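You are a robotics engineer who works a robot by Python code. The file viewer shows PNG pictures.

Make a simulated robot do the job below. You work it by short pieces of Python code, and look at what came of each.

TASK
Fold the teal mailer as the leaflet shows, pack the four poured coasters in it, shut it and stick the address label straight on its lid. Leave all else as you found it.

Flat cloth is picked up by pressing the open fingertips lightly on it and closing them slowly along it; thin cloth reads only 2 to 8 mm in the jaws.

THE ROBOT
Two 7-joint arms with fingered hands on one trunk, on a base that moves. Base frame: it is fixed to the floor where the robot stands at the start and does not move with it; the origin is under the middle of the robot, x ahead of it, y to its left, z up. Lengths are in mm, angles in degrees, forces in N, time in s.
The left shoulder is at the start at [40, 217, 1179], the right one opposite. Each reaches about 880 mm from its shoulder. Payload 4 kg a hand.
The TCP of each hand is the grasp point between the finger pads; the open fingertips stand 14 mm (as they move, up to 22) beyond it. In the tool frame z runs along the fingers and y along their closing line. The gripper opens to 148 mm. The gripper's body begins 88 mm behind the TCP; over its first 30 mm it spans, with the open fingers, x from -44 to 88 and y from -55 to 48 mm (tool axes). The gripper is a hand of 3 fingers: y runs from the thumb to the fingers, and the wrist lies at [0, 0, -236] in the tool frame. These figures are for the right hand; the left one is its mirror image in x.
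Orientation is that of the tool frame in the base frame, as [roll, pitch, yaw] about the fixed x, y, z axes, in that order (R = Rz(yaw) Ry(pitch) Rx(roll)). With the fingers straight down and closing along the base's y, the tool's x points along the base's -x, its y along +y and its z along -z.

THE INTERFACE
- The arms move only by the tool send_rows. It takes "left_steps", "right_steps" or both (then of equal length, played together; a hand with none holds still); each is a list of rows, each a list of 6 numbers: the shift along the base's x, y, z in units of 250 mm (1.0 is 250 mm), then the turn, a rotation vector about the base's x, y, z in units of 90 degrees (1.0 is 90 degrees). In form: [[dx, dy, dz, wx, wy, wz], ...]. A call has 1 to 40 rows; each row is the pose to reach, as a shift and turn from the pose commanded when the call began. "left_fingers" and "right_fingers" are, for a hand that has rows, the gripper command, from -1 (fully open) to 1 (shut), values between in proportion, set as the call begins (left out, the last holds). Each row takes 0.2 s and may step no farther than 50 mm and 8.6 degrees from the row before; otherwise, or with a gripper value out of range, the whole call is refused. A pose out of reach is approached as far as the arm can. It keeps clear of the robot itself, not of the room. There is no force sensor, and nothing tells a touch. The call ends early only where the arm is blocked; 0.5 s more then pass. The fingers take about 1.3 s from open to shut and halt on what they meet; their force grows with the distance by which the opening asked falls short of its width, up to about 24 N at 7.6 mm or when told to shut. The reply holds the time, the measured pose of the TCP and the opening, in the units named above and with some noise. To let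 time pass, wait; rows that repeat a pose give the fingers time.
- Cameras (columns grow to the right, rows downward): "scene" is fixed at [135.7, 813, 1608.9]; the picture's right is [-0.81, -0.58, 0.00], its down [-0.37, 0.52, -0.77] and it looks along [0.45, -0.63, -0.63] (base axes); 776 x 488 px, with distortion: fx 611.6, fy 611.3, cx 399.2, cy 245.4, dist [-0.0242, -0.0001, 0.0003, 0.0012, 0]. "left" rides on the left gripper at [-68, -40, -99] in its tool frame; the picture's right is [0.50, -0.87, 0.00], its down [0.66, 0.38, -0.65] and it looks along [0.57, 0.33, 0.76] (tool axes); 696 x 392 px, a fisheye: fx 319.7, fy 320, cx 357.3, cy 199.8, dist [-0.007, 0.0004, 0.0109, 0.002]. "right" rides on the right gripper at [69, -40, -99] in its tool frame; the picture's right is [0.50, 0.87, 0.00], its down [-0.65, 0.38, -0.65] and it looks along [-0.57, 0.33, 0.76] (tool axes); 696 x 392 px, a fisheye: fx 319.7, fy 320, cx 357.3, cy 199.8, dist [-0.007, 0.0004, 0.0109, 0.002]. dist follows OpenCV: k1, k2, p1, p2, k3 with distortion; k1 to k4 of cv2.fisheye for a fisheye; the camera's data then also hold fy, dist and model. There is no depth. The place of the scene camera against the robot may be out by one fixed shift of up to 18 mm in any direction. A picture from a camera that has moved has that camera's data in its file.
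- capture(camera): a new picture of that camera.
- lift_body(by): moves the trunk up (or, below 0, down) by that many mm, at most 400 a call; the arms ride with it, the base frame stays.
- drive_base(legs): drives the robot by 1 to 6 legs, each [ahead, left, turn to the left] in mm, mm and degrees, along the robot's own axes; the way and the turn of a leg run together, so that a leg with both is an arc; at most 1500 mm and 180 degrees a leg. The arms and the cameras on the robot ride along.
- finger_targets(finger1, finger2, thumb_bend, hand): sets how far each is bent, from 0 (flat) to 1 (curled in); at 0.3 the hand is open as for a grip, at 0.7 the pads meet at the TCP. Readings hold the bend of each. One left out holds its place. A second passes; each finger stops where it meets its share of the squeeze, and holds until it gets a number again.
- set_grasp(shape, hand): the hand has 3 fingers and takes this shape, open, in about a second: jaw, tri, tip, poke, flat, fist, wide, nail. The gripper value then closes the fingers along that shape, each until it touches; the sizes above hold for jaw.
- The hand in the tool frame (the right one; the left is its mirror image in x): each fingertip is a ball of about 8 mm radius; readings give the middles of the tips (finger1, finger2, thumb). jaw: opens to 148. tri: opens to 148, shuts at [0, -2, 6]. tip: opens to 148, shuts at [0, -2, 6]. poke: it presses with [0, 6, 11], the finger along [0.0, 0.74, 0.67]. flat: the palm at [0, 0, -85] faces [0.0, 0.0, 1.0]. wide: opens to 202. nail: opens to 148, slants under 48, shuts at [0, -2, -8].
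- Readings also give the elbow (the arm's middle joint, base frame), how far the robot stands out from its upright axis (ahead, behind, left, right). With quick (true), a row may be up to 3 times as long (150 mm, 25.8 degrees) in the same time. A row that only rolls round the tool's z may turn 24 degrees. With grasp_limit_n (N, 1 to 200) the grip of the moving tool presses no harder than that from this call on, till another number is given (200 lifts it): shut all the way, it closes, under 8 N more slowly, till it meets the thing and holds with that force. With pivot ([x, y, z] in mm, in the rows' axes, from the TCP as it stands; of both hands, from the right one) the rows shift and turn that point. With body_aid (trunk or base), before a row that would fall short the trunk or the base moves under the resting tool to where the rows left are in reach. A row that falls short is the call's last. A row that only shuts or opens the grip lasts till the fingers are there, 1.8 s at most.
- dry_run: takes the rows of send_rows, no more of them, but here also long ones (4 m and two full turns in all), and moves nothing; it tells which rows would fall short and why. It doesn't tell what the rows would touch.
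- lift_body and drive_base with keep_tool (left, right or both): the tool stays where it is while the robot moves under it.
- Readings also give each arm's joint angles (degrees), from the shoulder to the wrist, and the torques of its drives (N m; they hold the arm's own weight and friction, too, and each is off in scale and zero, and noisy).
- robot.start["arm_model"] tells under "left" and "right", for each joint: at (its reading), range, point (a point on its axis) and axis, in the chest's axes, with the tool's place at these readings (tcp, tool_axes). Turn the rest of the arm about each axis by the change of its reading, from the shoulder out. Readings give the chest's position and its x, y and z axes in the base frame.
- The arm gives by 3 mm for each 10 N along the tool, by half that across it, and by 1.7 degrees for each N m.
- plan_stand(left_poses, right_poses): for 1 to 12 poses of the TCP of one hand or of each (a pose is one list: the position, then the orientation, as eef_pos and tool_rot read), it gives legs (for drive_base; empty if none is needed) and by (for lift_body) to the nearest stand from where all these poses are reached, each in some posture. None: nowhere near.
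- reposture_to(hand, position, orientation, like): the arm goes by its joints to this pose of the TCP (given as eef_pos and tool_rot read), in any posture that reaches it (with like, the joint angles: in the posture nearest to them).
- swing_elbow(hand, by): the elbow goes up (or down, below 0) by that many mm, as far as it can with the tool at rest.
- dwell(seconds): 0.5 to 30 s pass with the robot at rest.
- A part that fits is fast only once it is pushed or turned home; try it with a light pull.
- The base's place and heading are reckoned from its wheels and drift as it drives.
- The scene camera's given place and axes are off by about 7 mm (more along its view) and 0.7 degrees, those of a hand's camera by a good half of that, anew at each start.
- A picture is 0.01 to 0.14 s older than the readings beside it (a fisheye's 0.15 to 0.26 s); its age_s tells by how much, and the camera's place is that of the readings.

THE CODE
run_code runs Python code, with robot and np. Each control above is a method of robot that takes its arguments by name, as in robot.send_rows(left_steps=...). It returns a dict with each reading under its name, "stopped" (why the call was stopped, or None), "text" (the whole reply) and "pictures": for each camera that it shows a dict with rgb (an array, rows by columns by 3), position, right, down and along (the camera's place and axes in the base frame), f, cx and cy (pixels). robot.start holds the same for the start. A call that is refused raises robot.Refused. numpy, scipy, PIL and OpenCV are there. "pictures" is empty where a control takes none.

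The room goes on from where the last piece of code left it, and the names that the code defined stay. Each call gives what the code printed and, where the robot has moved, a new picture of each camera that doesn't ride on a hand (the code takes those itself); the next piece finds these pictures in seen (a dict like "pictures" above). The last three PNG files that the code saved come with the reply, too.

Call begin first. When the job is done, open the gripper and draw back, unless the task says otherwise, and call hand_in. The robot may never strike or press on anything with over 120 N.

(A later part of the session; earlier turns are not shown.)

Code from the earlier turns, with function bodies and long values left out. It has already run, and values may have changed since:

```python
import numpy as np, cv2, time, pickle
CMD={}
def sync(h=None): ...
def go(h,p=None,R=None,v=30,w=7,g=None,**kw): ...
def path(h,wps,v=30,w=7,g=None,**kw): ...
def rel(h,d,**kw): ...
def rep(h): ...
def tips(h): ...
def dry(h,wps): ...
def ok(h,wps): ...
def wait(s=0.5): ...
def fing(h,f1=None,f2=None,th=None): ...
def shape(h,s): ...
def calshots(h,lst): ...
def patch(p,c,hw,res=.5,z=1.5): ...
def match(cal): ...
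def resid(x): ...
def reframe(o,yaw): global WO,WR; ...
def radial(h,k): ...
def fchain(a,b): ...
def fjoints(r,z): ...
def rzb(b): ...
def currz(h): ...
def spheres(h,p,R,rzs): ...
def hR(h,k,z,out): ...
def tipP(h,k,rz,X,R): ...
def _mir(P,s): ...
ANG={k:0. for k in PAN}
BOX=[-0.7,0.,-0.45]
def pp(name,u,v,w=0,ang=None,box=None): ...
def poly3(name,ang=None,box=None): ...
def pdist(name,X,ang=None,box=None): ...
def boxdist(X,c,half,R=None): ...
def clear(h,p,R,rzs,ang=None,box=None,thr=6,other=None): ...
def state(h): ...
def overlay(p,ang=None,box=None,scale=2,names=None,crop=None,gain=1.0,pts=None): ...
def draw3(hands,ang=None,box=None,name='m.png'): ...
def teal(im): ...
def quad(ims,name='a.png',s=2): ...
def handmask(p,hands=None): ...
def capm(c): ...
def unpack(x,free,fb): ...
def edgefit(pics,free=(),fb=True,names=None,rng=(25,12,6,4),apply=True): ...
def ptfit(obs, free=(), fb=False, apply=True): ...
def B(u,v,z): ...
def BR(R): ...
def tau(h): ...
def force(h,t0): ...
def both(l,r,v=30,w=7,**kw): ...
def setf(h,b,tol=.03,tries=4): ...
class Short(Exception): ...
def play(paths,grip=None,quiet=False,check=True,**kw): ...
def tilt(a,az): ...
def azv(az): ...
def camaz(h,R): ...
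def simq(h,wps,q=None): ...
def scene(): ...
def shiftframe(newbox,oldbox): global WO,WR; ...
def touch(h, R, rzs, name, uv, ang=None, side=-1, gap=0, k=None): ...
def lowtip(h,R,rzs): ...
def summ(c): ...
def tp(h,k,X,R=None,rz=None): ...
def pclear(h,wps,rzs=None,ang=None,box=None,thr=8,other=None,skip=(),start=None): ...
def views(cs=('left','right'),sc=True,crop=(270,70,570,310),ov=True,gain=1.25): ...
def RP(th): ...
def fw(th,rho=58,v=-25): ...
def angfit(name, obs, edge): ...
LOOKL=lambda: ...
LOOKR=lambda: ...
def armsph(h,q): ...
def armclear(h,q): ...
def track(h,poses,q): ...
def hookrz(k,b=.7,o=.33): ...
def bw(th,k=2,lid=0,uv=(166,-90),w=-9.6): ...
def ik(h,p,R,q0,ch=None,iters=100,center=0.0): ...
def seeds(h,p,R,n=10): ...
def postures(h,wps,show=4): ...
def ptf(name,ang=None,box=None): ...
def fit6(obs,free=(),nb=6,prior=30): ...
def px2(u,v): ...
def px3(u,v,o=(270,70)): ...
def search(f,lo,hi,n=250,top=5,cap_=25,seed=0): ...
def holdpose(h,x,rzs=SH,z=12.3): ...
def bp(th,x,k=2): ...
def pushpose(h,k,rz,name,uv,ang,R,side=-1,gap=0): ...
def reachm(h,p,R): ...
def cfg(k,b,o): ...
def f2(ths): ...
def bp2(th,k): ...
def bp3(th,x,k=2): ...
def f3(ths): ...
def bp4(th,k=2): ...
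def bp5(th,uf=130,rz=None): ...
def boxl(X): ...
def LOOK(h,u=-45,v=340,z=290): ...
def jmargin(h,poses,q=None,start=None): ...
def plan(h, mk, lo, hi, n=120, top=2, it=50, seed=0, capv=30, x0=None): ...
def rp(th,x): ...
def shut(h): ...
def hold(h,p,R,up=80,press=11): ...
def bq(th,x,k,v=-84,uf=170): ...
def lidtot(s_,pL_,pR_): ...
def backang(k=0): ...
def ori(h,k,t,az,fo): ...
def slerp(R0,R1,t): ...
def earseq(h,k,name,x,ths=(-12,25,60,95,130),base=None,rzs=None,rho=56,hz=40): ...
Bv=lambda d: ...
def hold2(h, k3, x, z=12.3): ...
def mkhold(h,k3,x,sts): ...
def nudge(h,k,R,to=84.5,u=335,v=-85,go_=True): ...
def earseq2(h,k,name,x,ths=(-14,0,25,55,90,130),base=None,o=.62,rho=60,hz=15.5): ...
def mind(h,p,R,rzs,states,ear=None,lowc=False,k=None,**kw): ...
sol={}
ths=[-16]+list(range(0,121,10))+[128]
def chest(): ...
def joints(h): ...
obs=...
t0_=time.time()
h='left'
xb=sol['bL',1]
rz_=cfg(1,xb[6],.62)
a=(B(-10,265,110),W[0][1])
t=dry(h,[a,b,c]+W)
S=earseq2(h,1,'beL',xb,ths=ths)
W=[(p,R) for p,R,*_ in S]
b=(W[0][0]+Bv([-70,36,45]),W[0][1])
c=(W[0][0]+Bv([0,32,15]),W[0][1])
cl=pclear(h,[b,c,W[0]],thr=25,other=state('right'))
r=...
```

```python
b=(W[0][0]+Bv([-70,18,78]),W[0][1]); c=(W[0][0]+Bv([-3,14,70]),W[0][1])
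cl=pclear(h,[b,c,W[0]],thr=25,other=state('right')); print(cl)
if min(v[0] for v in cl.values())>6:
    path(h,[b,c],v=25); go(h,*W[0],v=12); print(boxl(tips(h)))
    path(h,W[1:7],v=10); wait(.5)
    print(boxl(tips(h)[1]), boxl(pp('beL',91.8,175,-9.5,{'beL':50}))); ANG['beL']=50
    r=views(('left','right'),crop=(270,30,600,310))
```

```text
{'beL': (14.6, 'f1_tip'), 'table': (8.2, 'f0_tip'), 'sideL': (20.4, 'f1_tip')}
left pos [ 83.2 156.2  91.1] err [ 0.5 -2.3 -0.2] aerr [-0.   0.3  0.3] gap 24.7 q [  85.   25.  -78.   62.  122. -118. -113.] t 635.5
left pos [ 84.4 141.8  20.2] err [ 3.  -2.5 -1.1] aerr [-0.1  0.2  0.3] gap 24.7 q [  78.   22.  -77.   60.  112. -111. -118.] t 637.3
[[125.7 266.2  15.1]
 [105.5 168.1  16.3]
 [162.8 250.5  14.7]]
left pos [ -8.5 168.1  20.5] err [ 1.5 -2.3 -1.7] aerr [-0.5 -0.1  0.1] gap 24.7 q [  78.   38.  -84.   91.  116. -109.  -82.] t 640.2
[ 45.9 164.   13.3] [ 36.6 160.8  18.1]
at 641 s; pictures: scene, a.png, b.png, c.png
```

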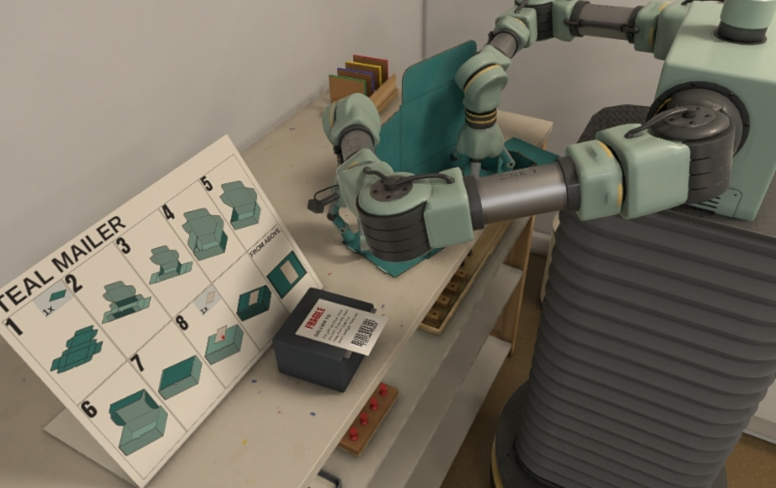

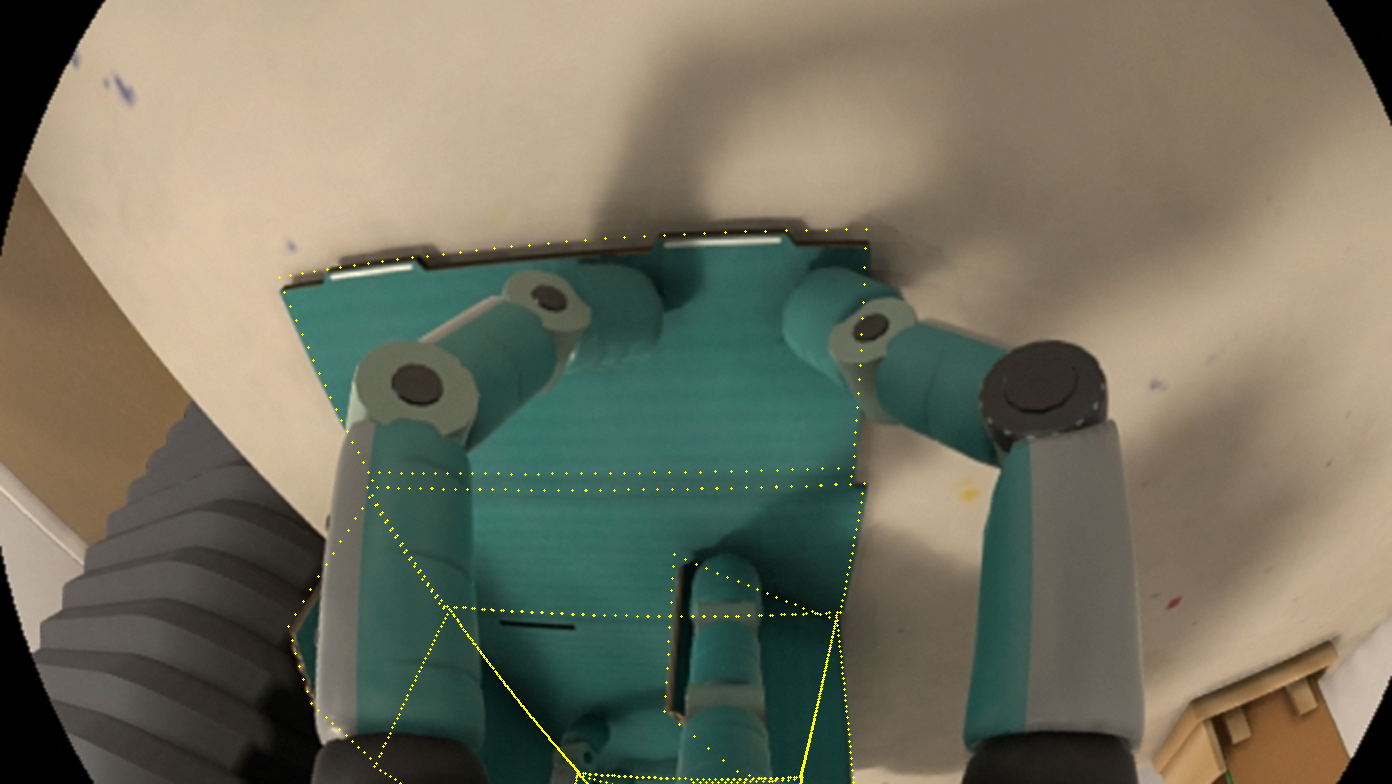

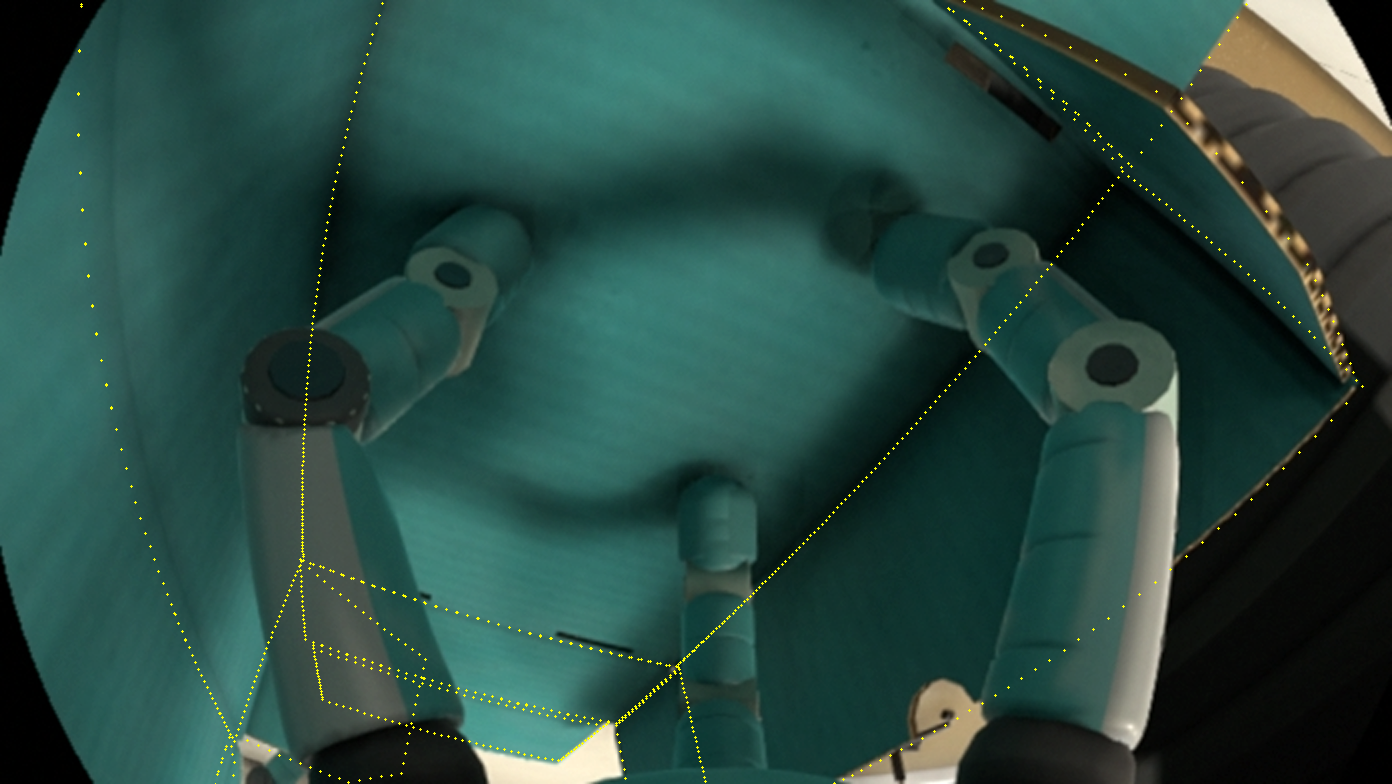

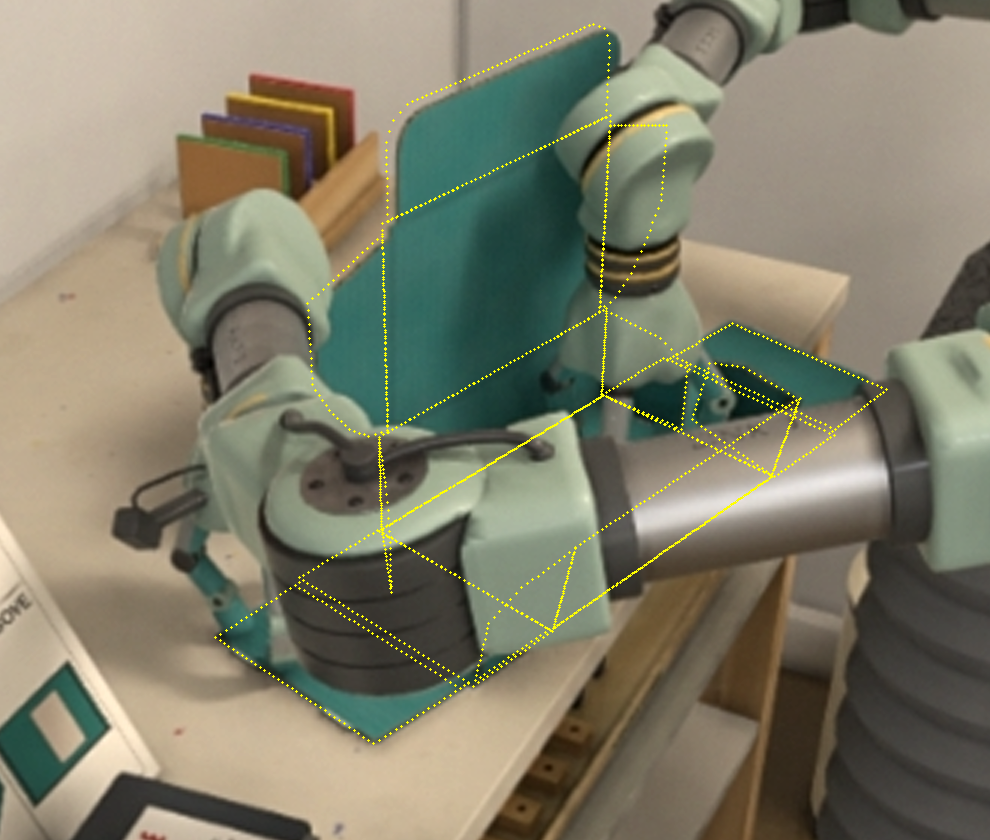

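```python
W=[(p+[-1,2,4.5],R) for p,R in W]
path(h,W[6:],v=10); wait(.5)
print(boxl(tips(h)[1]), boxl(pp('beL',103.8,175,-9.5,{'beL':128})))
ANG['beL']=128
r1=capm(h); overlay(r1,gain=1.4).save('b.png')
```

```text
left pos [-91.4 107.5  39.5] err [ 1.2 -0.8 -0.7] aerr [-0.4 -0.2  0.3] gap 24.5 q [  85.   36.  -94.  110.  119. -104.  -32.] t 644.6
[25.  92.2 32. ] [23.4 85.5 30.3]
at 645 s; pictures: scene, b.png
```

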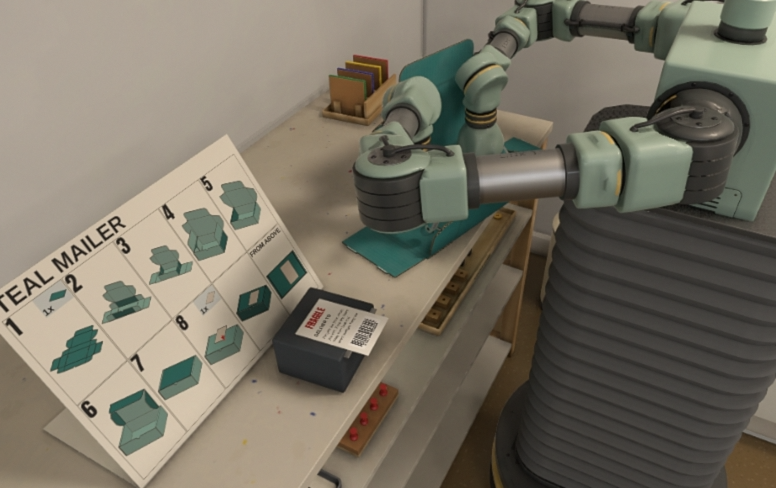

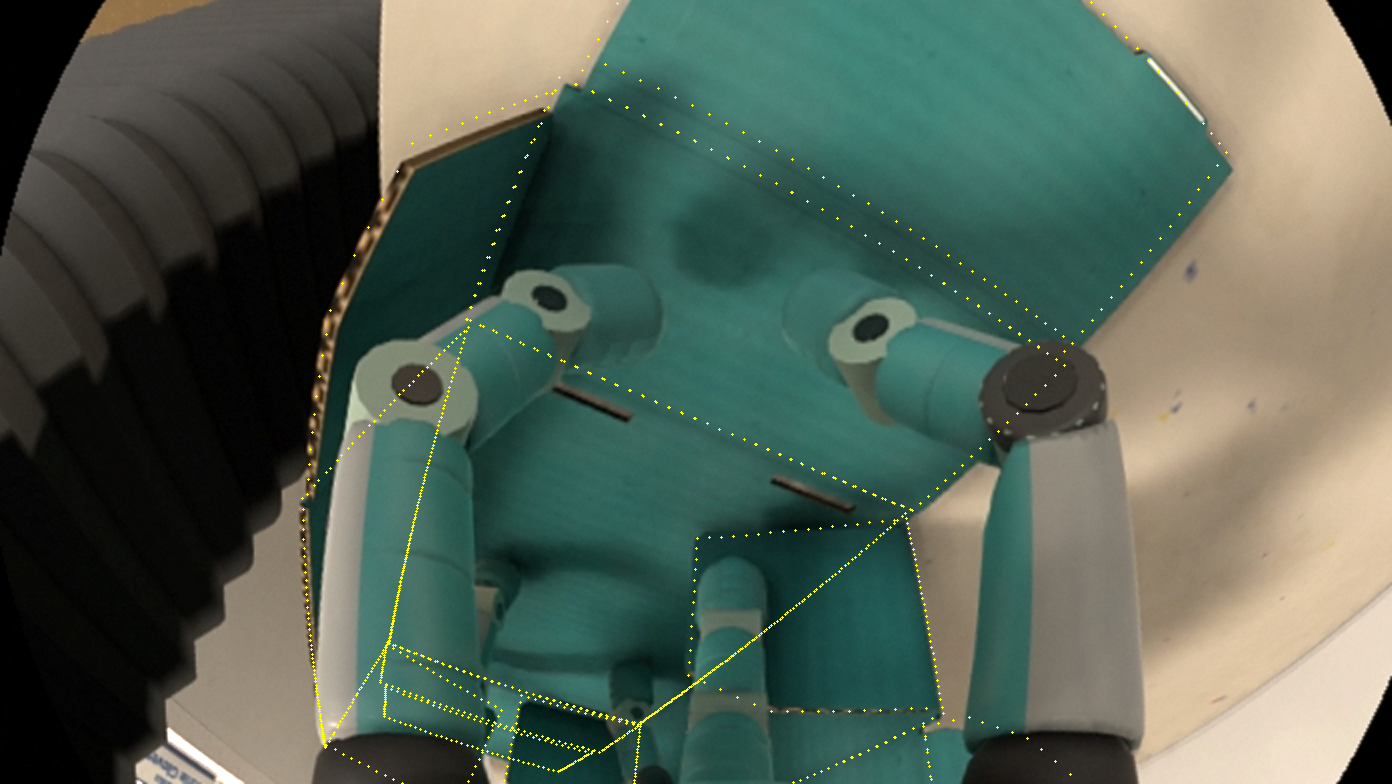

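```python
path(h,W[-2:7:-1],v=15); go(h,CMD[h][0]+Bv([0,45,70]),None); sync(h)
ANG['beL']=88
xf=plan('left',lambda x:earseq2('left',1,'feL',x),[0,-130,-200,0,-180,-170,.2],[25,90,-20,25,180,-50,.45],n=80,top=2,it=60,capv=14,x0=sol['fL',1]); print(xf.round(2))
S=earseq2(h,1,'feL',xf,ths=ths); W=[(p,R) for p,R,*_ in S]
rz_=cfg(1,xf[6],.62)
a=(W[0][0]+Bv([20,30,80]),W[0][1]); b=(W[0][0]+Bv([-3,15,60]),W[0][1])
print(pclear(h,[a,b,W[0]],rz_,thr=25,other=state('right')))
print(simq(h,[a,b]+W)); print(dry(h,[a,b]+W))
r=views(('left',),sc=False)
```

```text
left pos [-38.7 163.2  30.1] err [ 1.5 -0.9 -1. ] aerr [-0.1  0.2 -0.1] gap 24.5 q [  80.   40.  -87.   99.  118. -108.  -68.] t 646.9
left pos [-25.3 205.6 101.9] err [ 1.4 -1.4  0.8] aerr [-0.2  0.1  0.1] gap 24.8 q [  89.   44.  -87.   96.  128. -115.  -71.] t 648.0
(10.7, 'low:f1_tip') [7.0, 90.0, -46.0, 4.0, -110.0, -113.0, 0.0]
(10.1, 'low:f1_tip') [18.0, 23.0, -88.0, 8.0, -29.0, -72.0, 0.0]
[   6.8   90.   -46.1    4.5 -110.  -112.8    0.2]
{'feL': (10.6, 'f1_tip'), 'table': (5.7, 'f1_tip'), 'sideL': (20.1, 'f1_tip')}
end [  80.   36.  -87.  103.  118. -105.  -88.    0.] min [ 107. -113.  -88.] max [ 140.  127. -103.   -4.    0.]
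every row is in reach
at 648 s; pictures: scene, a.png
```

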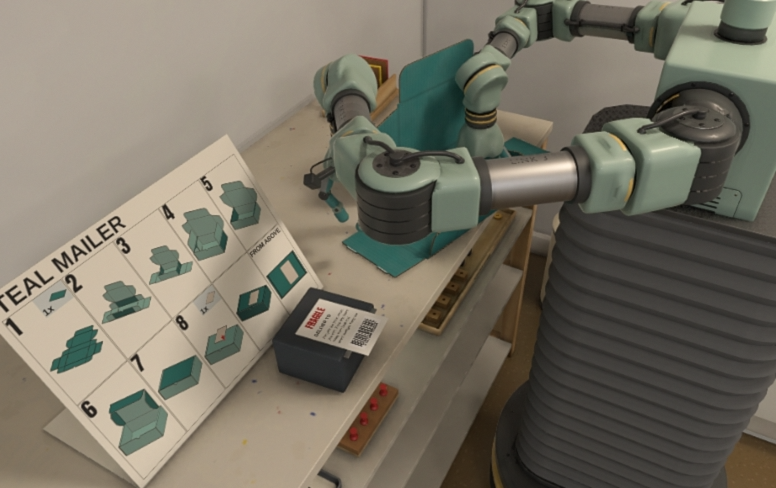

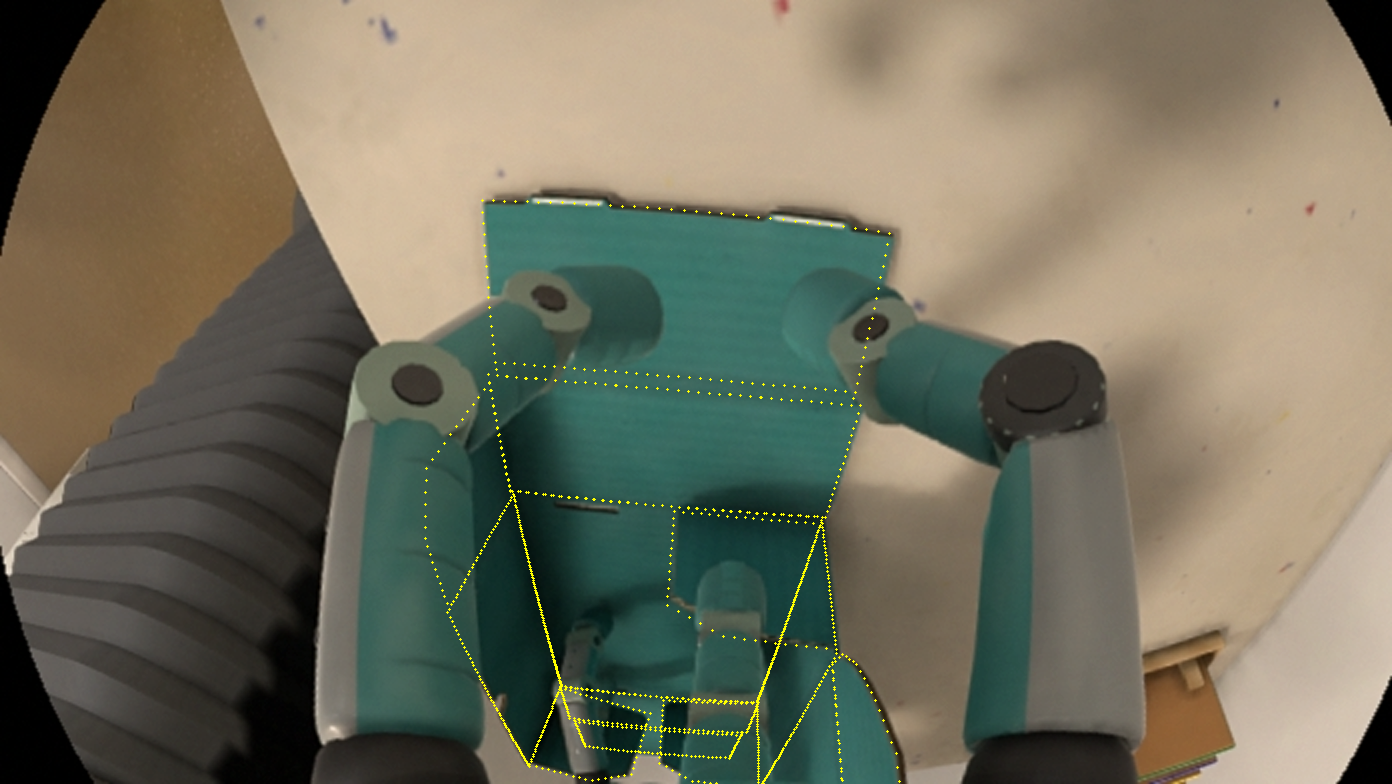

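```python
W=[(p+[0,0,np.interp(t_,[0,60,100],[3,1,-6])],R) for (p,R),t_ in zip(W,ths)]
setf(h,(.62,xf[6],.62)); path(h,[a,b],v=25); go(h,*W[0],v=12); print(boxl(tips(h)))
path(h,W[1:7],v=10); wait(.5)
print(boxl(tips(h)[1]), boxl(pp('feL',-91.8,175,-9.5,{'feL':50}))); ANG['feL']=50
r1=capm(h); overlay(r1,gain=1.4).save('a.png')
path(h,W[7:-1],v=10); wait(.5); ANG['feL']=120
print(boxl(tips(h)[1]), boxl(pp('feL',-103.8,175,-9.5,{'feL':120})))
r2=capm(h); overlay(r2,gain=1.4).save('b.png')
```

```text
left fingers [23.2  5.9 88.2  3.5 23.1  5.4]
left pos [-210.6  232.5   81.6] err [-0.6 -0.4 -1.5] aerr [-0.  -0.4  0. ] gap 24.8 q [  97.   60. -102.  142.  119. -109.   -6.] t 651.3
left pos [-210.9  216.    25.4] err [ 0.7 -1.7 -0.7] aerr [-0.  -0.2  0. ] gap 24.8 q [  87.   56. -104.  140.  107. -106.   -3.] t 652.9
[[-186.7  226.3   18.9]
 [-102.6  168.3   14.6]
 [-157.5  253.4   22.7]]
left pos [-115.   199.    31.7] err [-0.  -0.7 -0.9] aerr [ 0.2  0.2 -0.1] gap 24.8 q [  84.   51.  -95.  120.  112. -103.  -47.] t 656.0
[-41.9 163.4  22.3] [-40.1 160.8  25.1]
left pos [-70.2 114.5  30.5] err [-0.5 -0.7 -1.2] aerr [-0.1  0.   0. ] gap 24.8 q [  80.   38.  -88.  105.  117. -104.  -84.] t 661.5
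[-26.6  90.9  35.7] [-25.9  93.2  40.1]
at 662 s; pictures: scene, a.png, b.png
```

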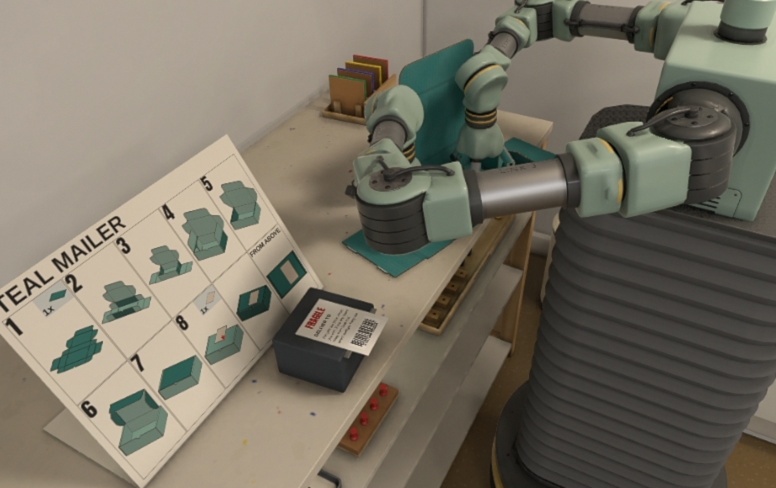

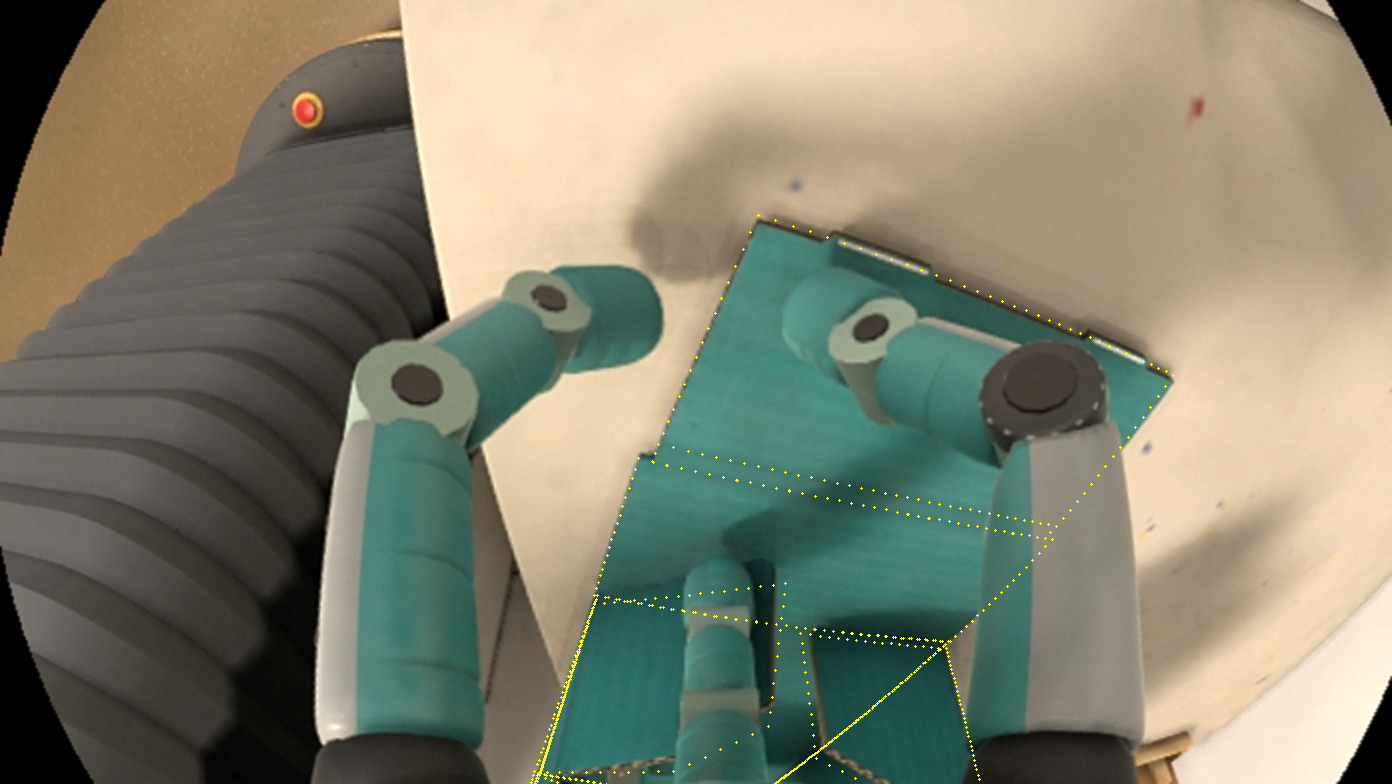

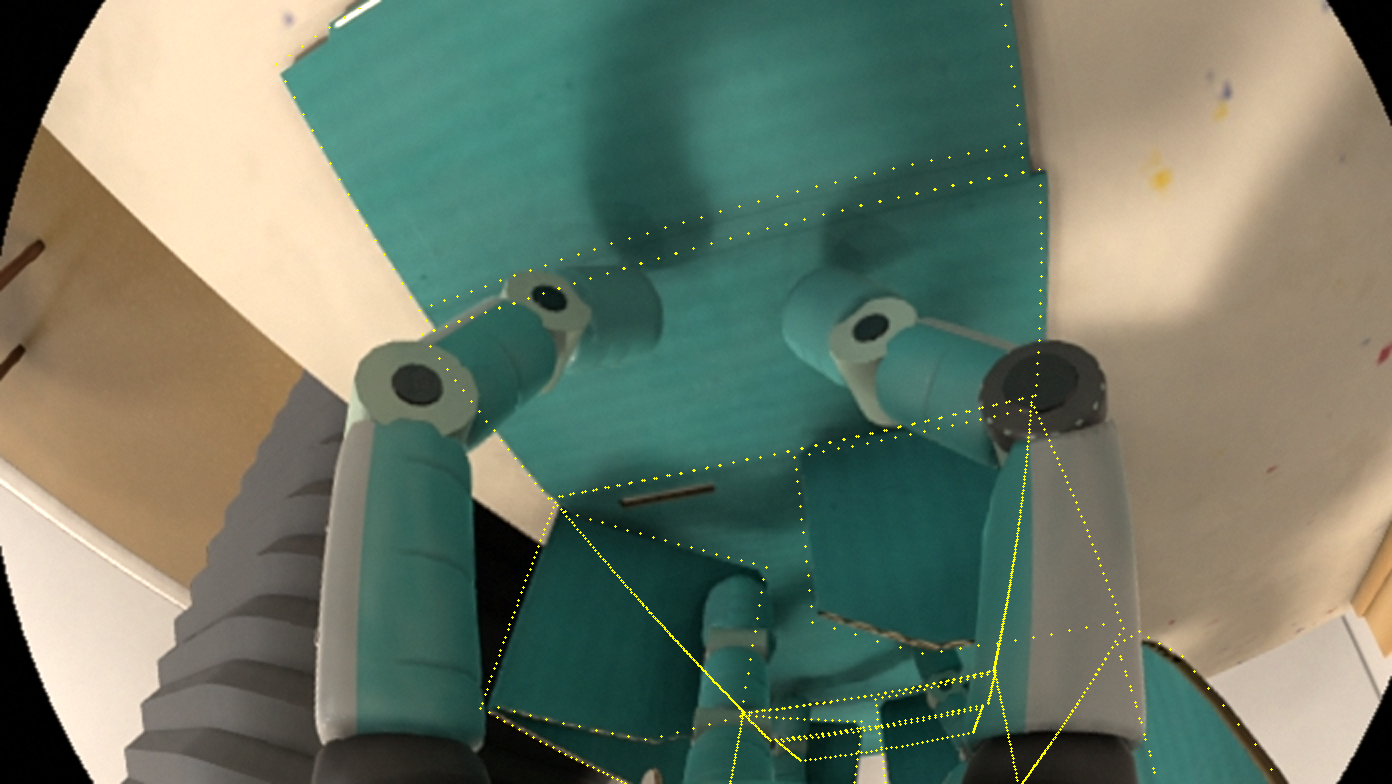

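```python
go(h,W[-2][0]*.3+W[-1][0]*.7,W[-1][1],v=10); wait(.5)
path(h,W[-2:7:-1],v=15); go(h,CMD[h][0]+Bv([0,30,70]),None)
ANG['feL']=88
pl,Rl=LOOK('left'); print(pclear(h,[(pl,Rl)],thr=25,other=state('right')),dry(h,[(pl,Rl)]))
r=views(('left','right'),crop=(270,30,600,310))
```

```text
left pos [-69.4 107.9  29. ] err [ 0.8 -0.2 -1.5] aerr [0.2 0.1 0.2] gap 24.8 q [  80.   37.  -87.  104.  118. -105.  -88.] t 663.7
left pos [-93.  179.   33.6] err [-0.5 -0.3 -1.1] aerr [-0.1 -0.1 -0.2] gap 24.8 q [  83.   47.  -92.  114.  114. -102.  -60.] t 666.0
left pos [-82.6 207.2 104.3] err [ 0.9 -0.7 -0.4] aerr [-0.1 -0.1 -0.2] gap 24.8 q [  93.   51.  -92.  113.  125. -109.  -62.] t 667.1
{} every row is in reach
at 667 s; pictures: scene, a.png, b.png, c.png
```

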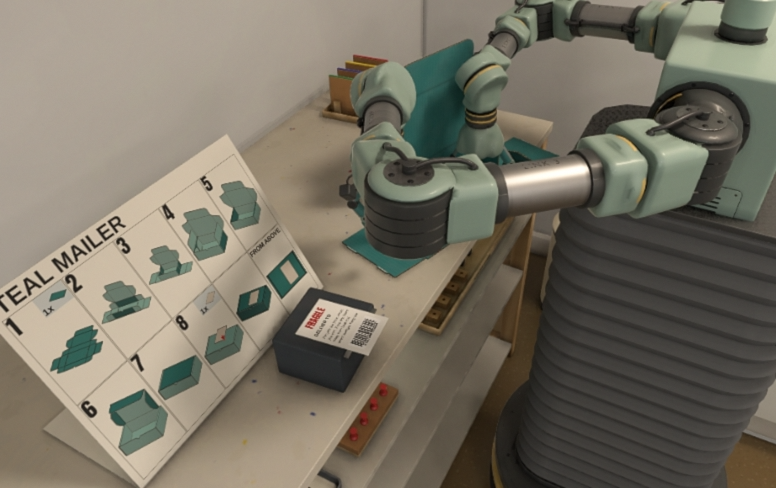

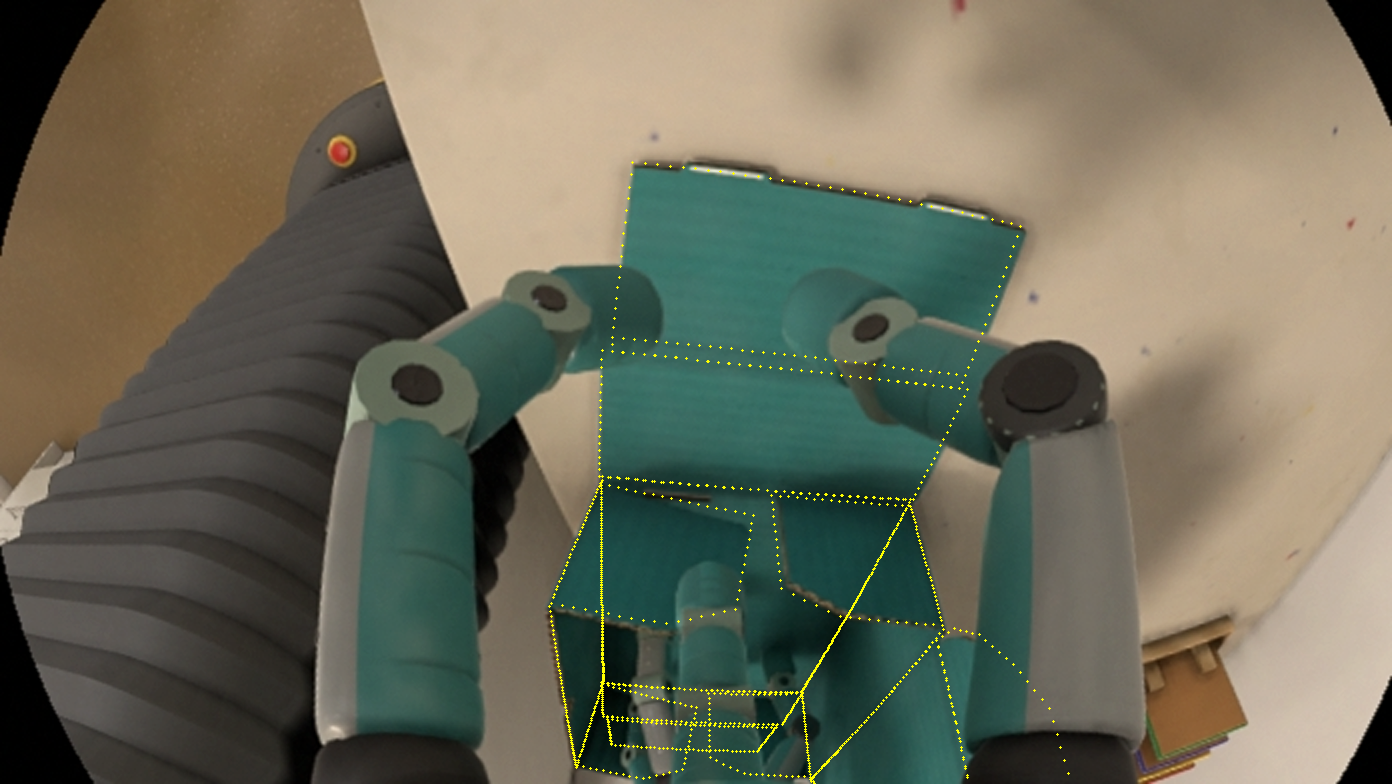

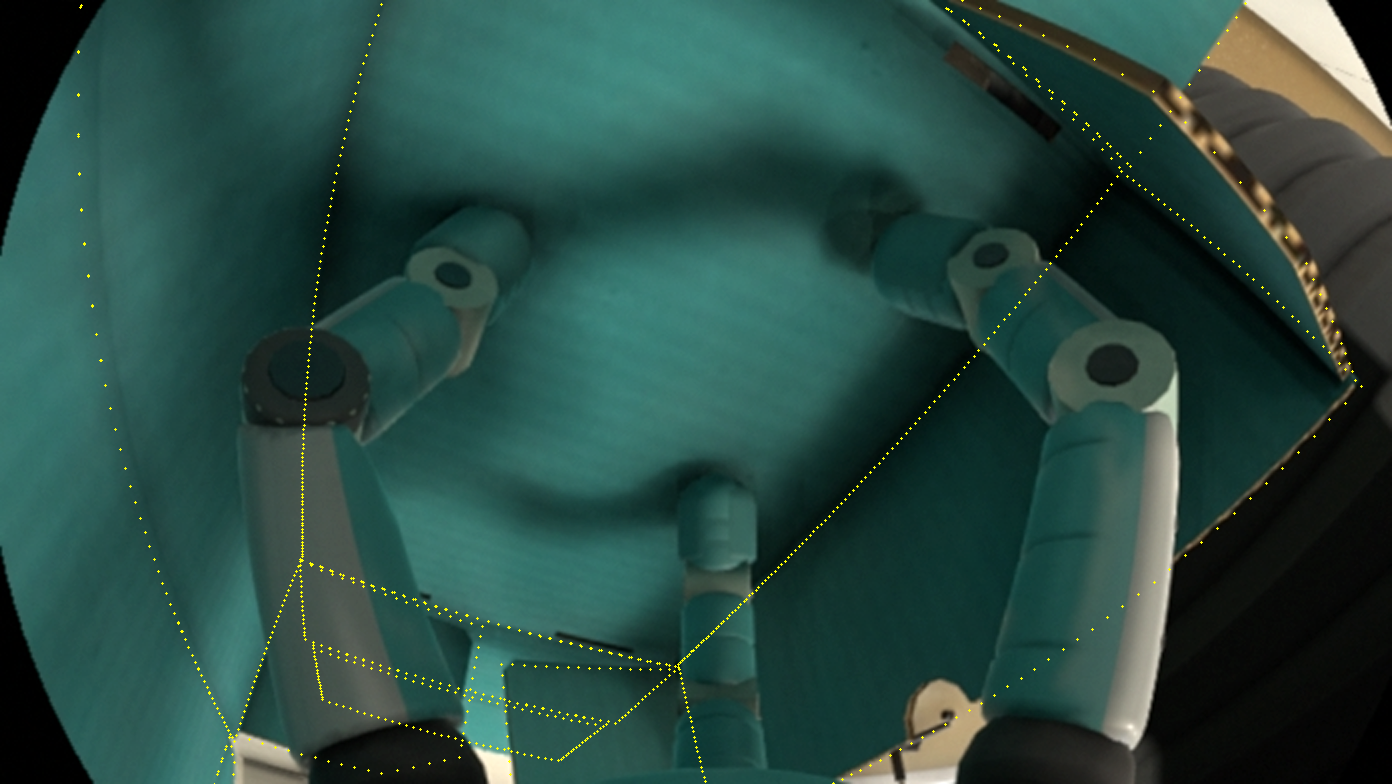

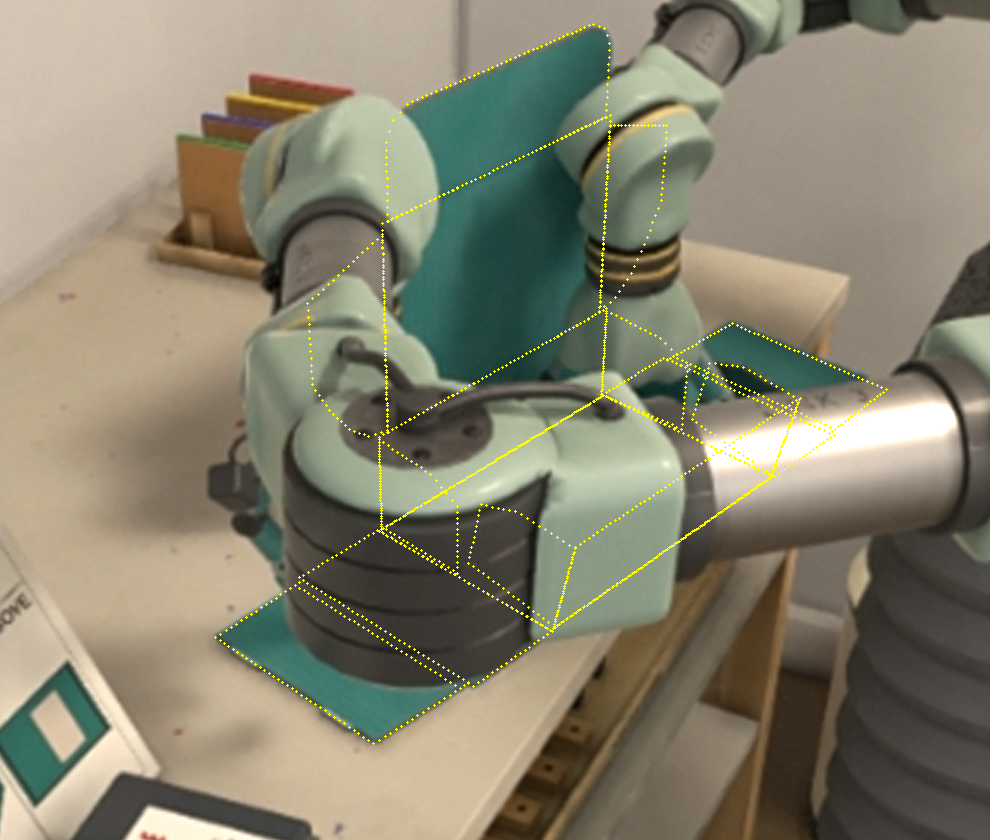

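```python
ANG.update(front=78,feL=89,beL=89,back=89.5,lid=0)
setf('left',(.62,.3,.62))
nudge('left',1,ori('left',1,15,-35,-100),to=76,v=85,go_=False)
print(reachm('left',*pushpose('left',1,rzb(.3),'back',(335,85),{'back':76,'lid':0},ori('left',1,15,-35,-100),side=1)))
```

```text
left fingers [23.2  5.9 82.4  5.5 23.1  5.4]
{} end [ 100.   24.  -79.   73.  131. -113.  -90.    0.] min [ 130. -118.  -90.] max [ 112.  145. -110.  -64.    0.]
555.9498536343893
at 668 s; pictures: scene
```

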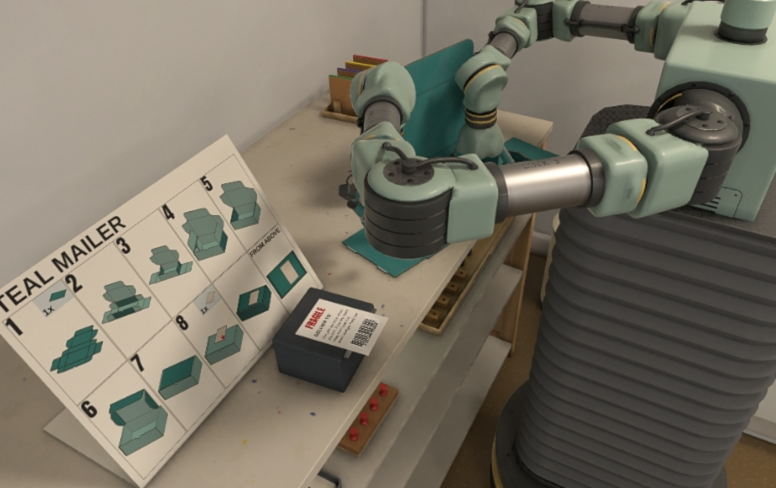

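```python
nudge('left',1,ori('left',1,15,-35,-100),to=76,v=85)
ANG.update(back=86,lid=-4)
r=views(('left','right'),crop=(270,30,600,310))
```

```text
{} end [ 100.   24.  -79.   73.  131. -113.  -90.    0.] min [ 130. -118.  -90.] max [ 112.  145. -110.  -64.    0.]
left pos [ 60.9 155.4 254.8] err [-1.6 -1.4 -2.4] aerr [-0.3 -0.1  0. ] gap 24.8 q [  99.   35.  -76.   76.  134. -117.  -95.] t 676.0
at 676 s; pictures: scene, a.png, b.png, c.png
```

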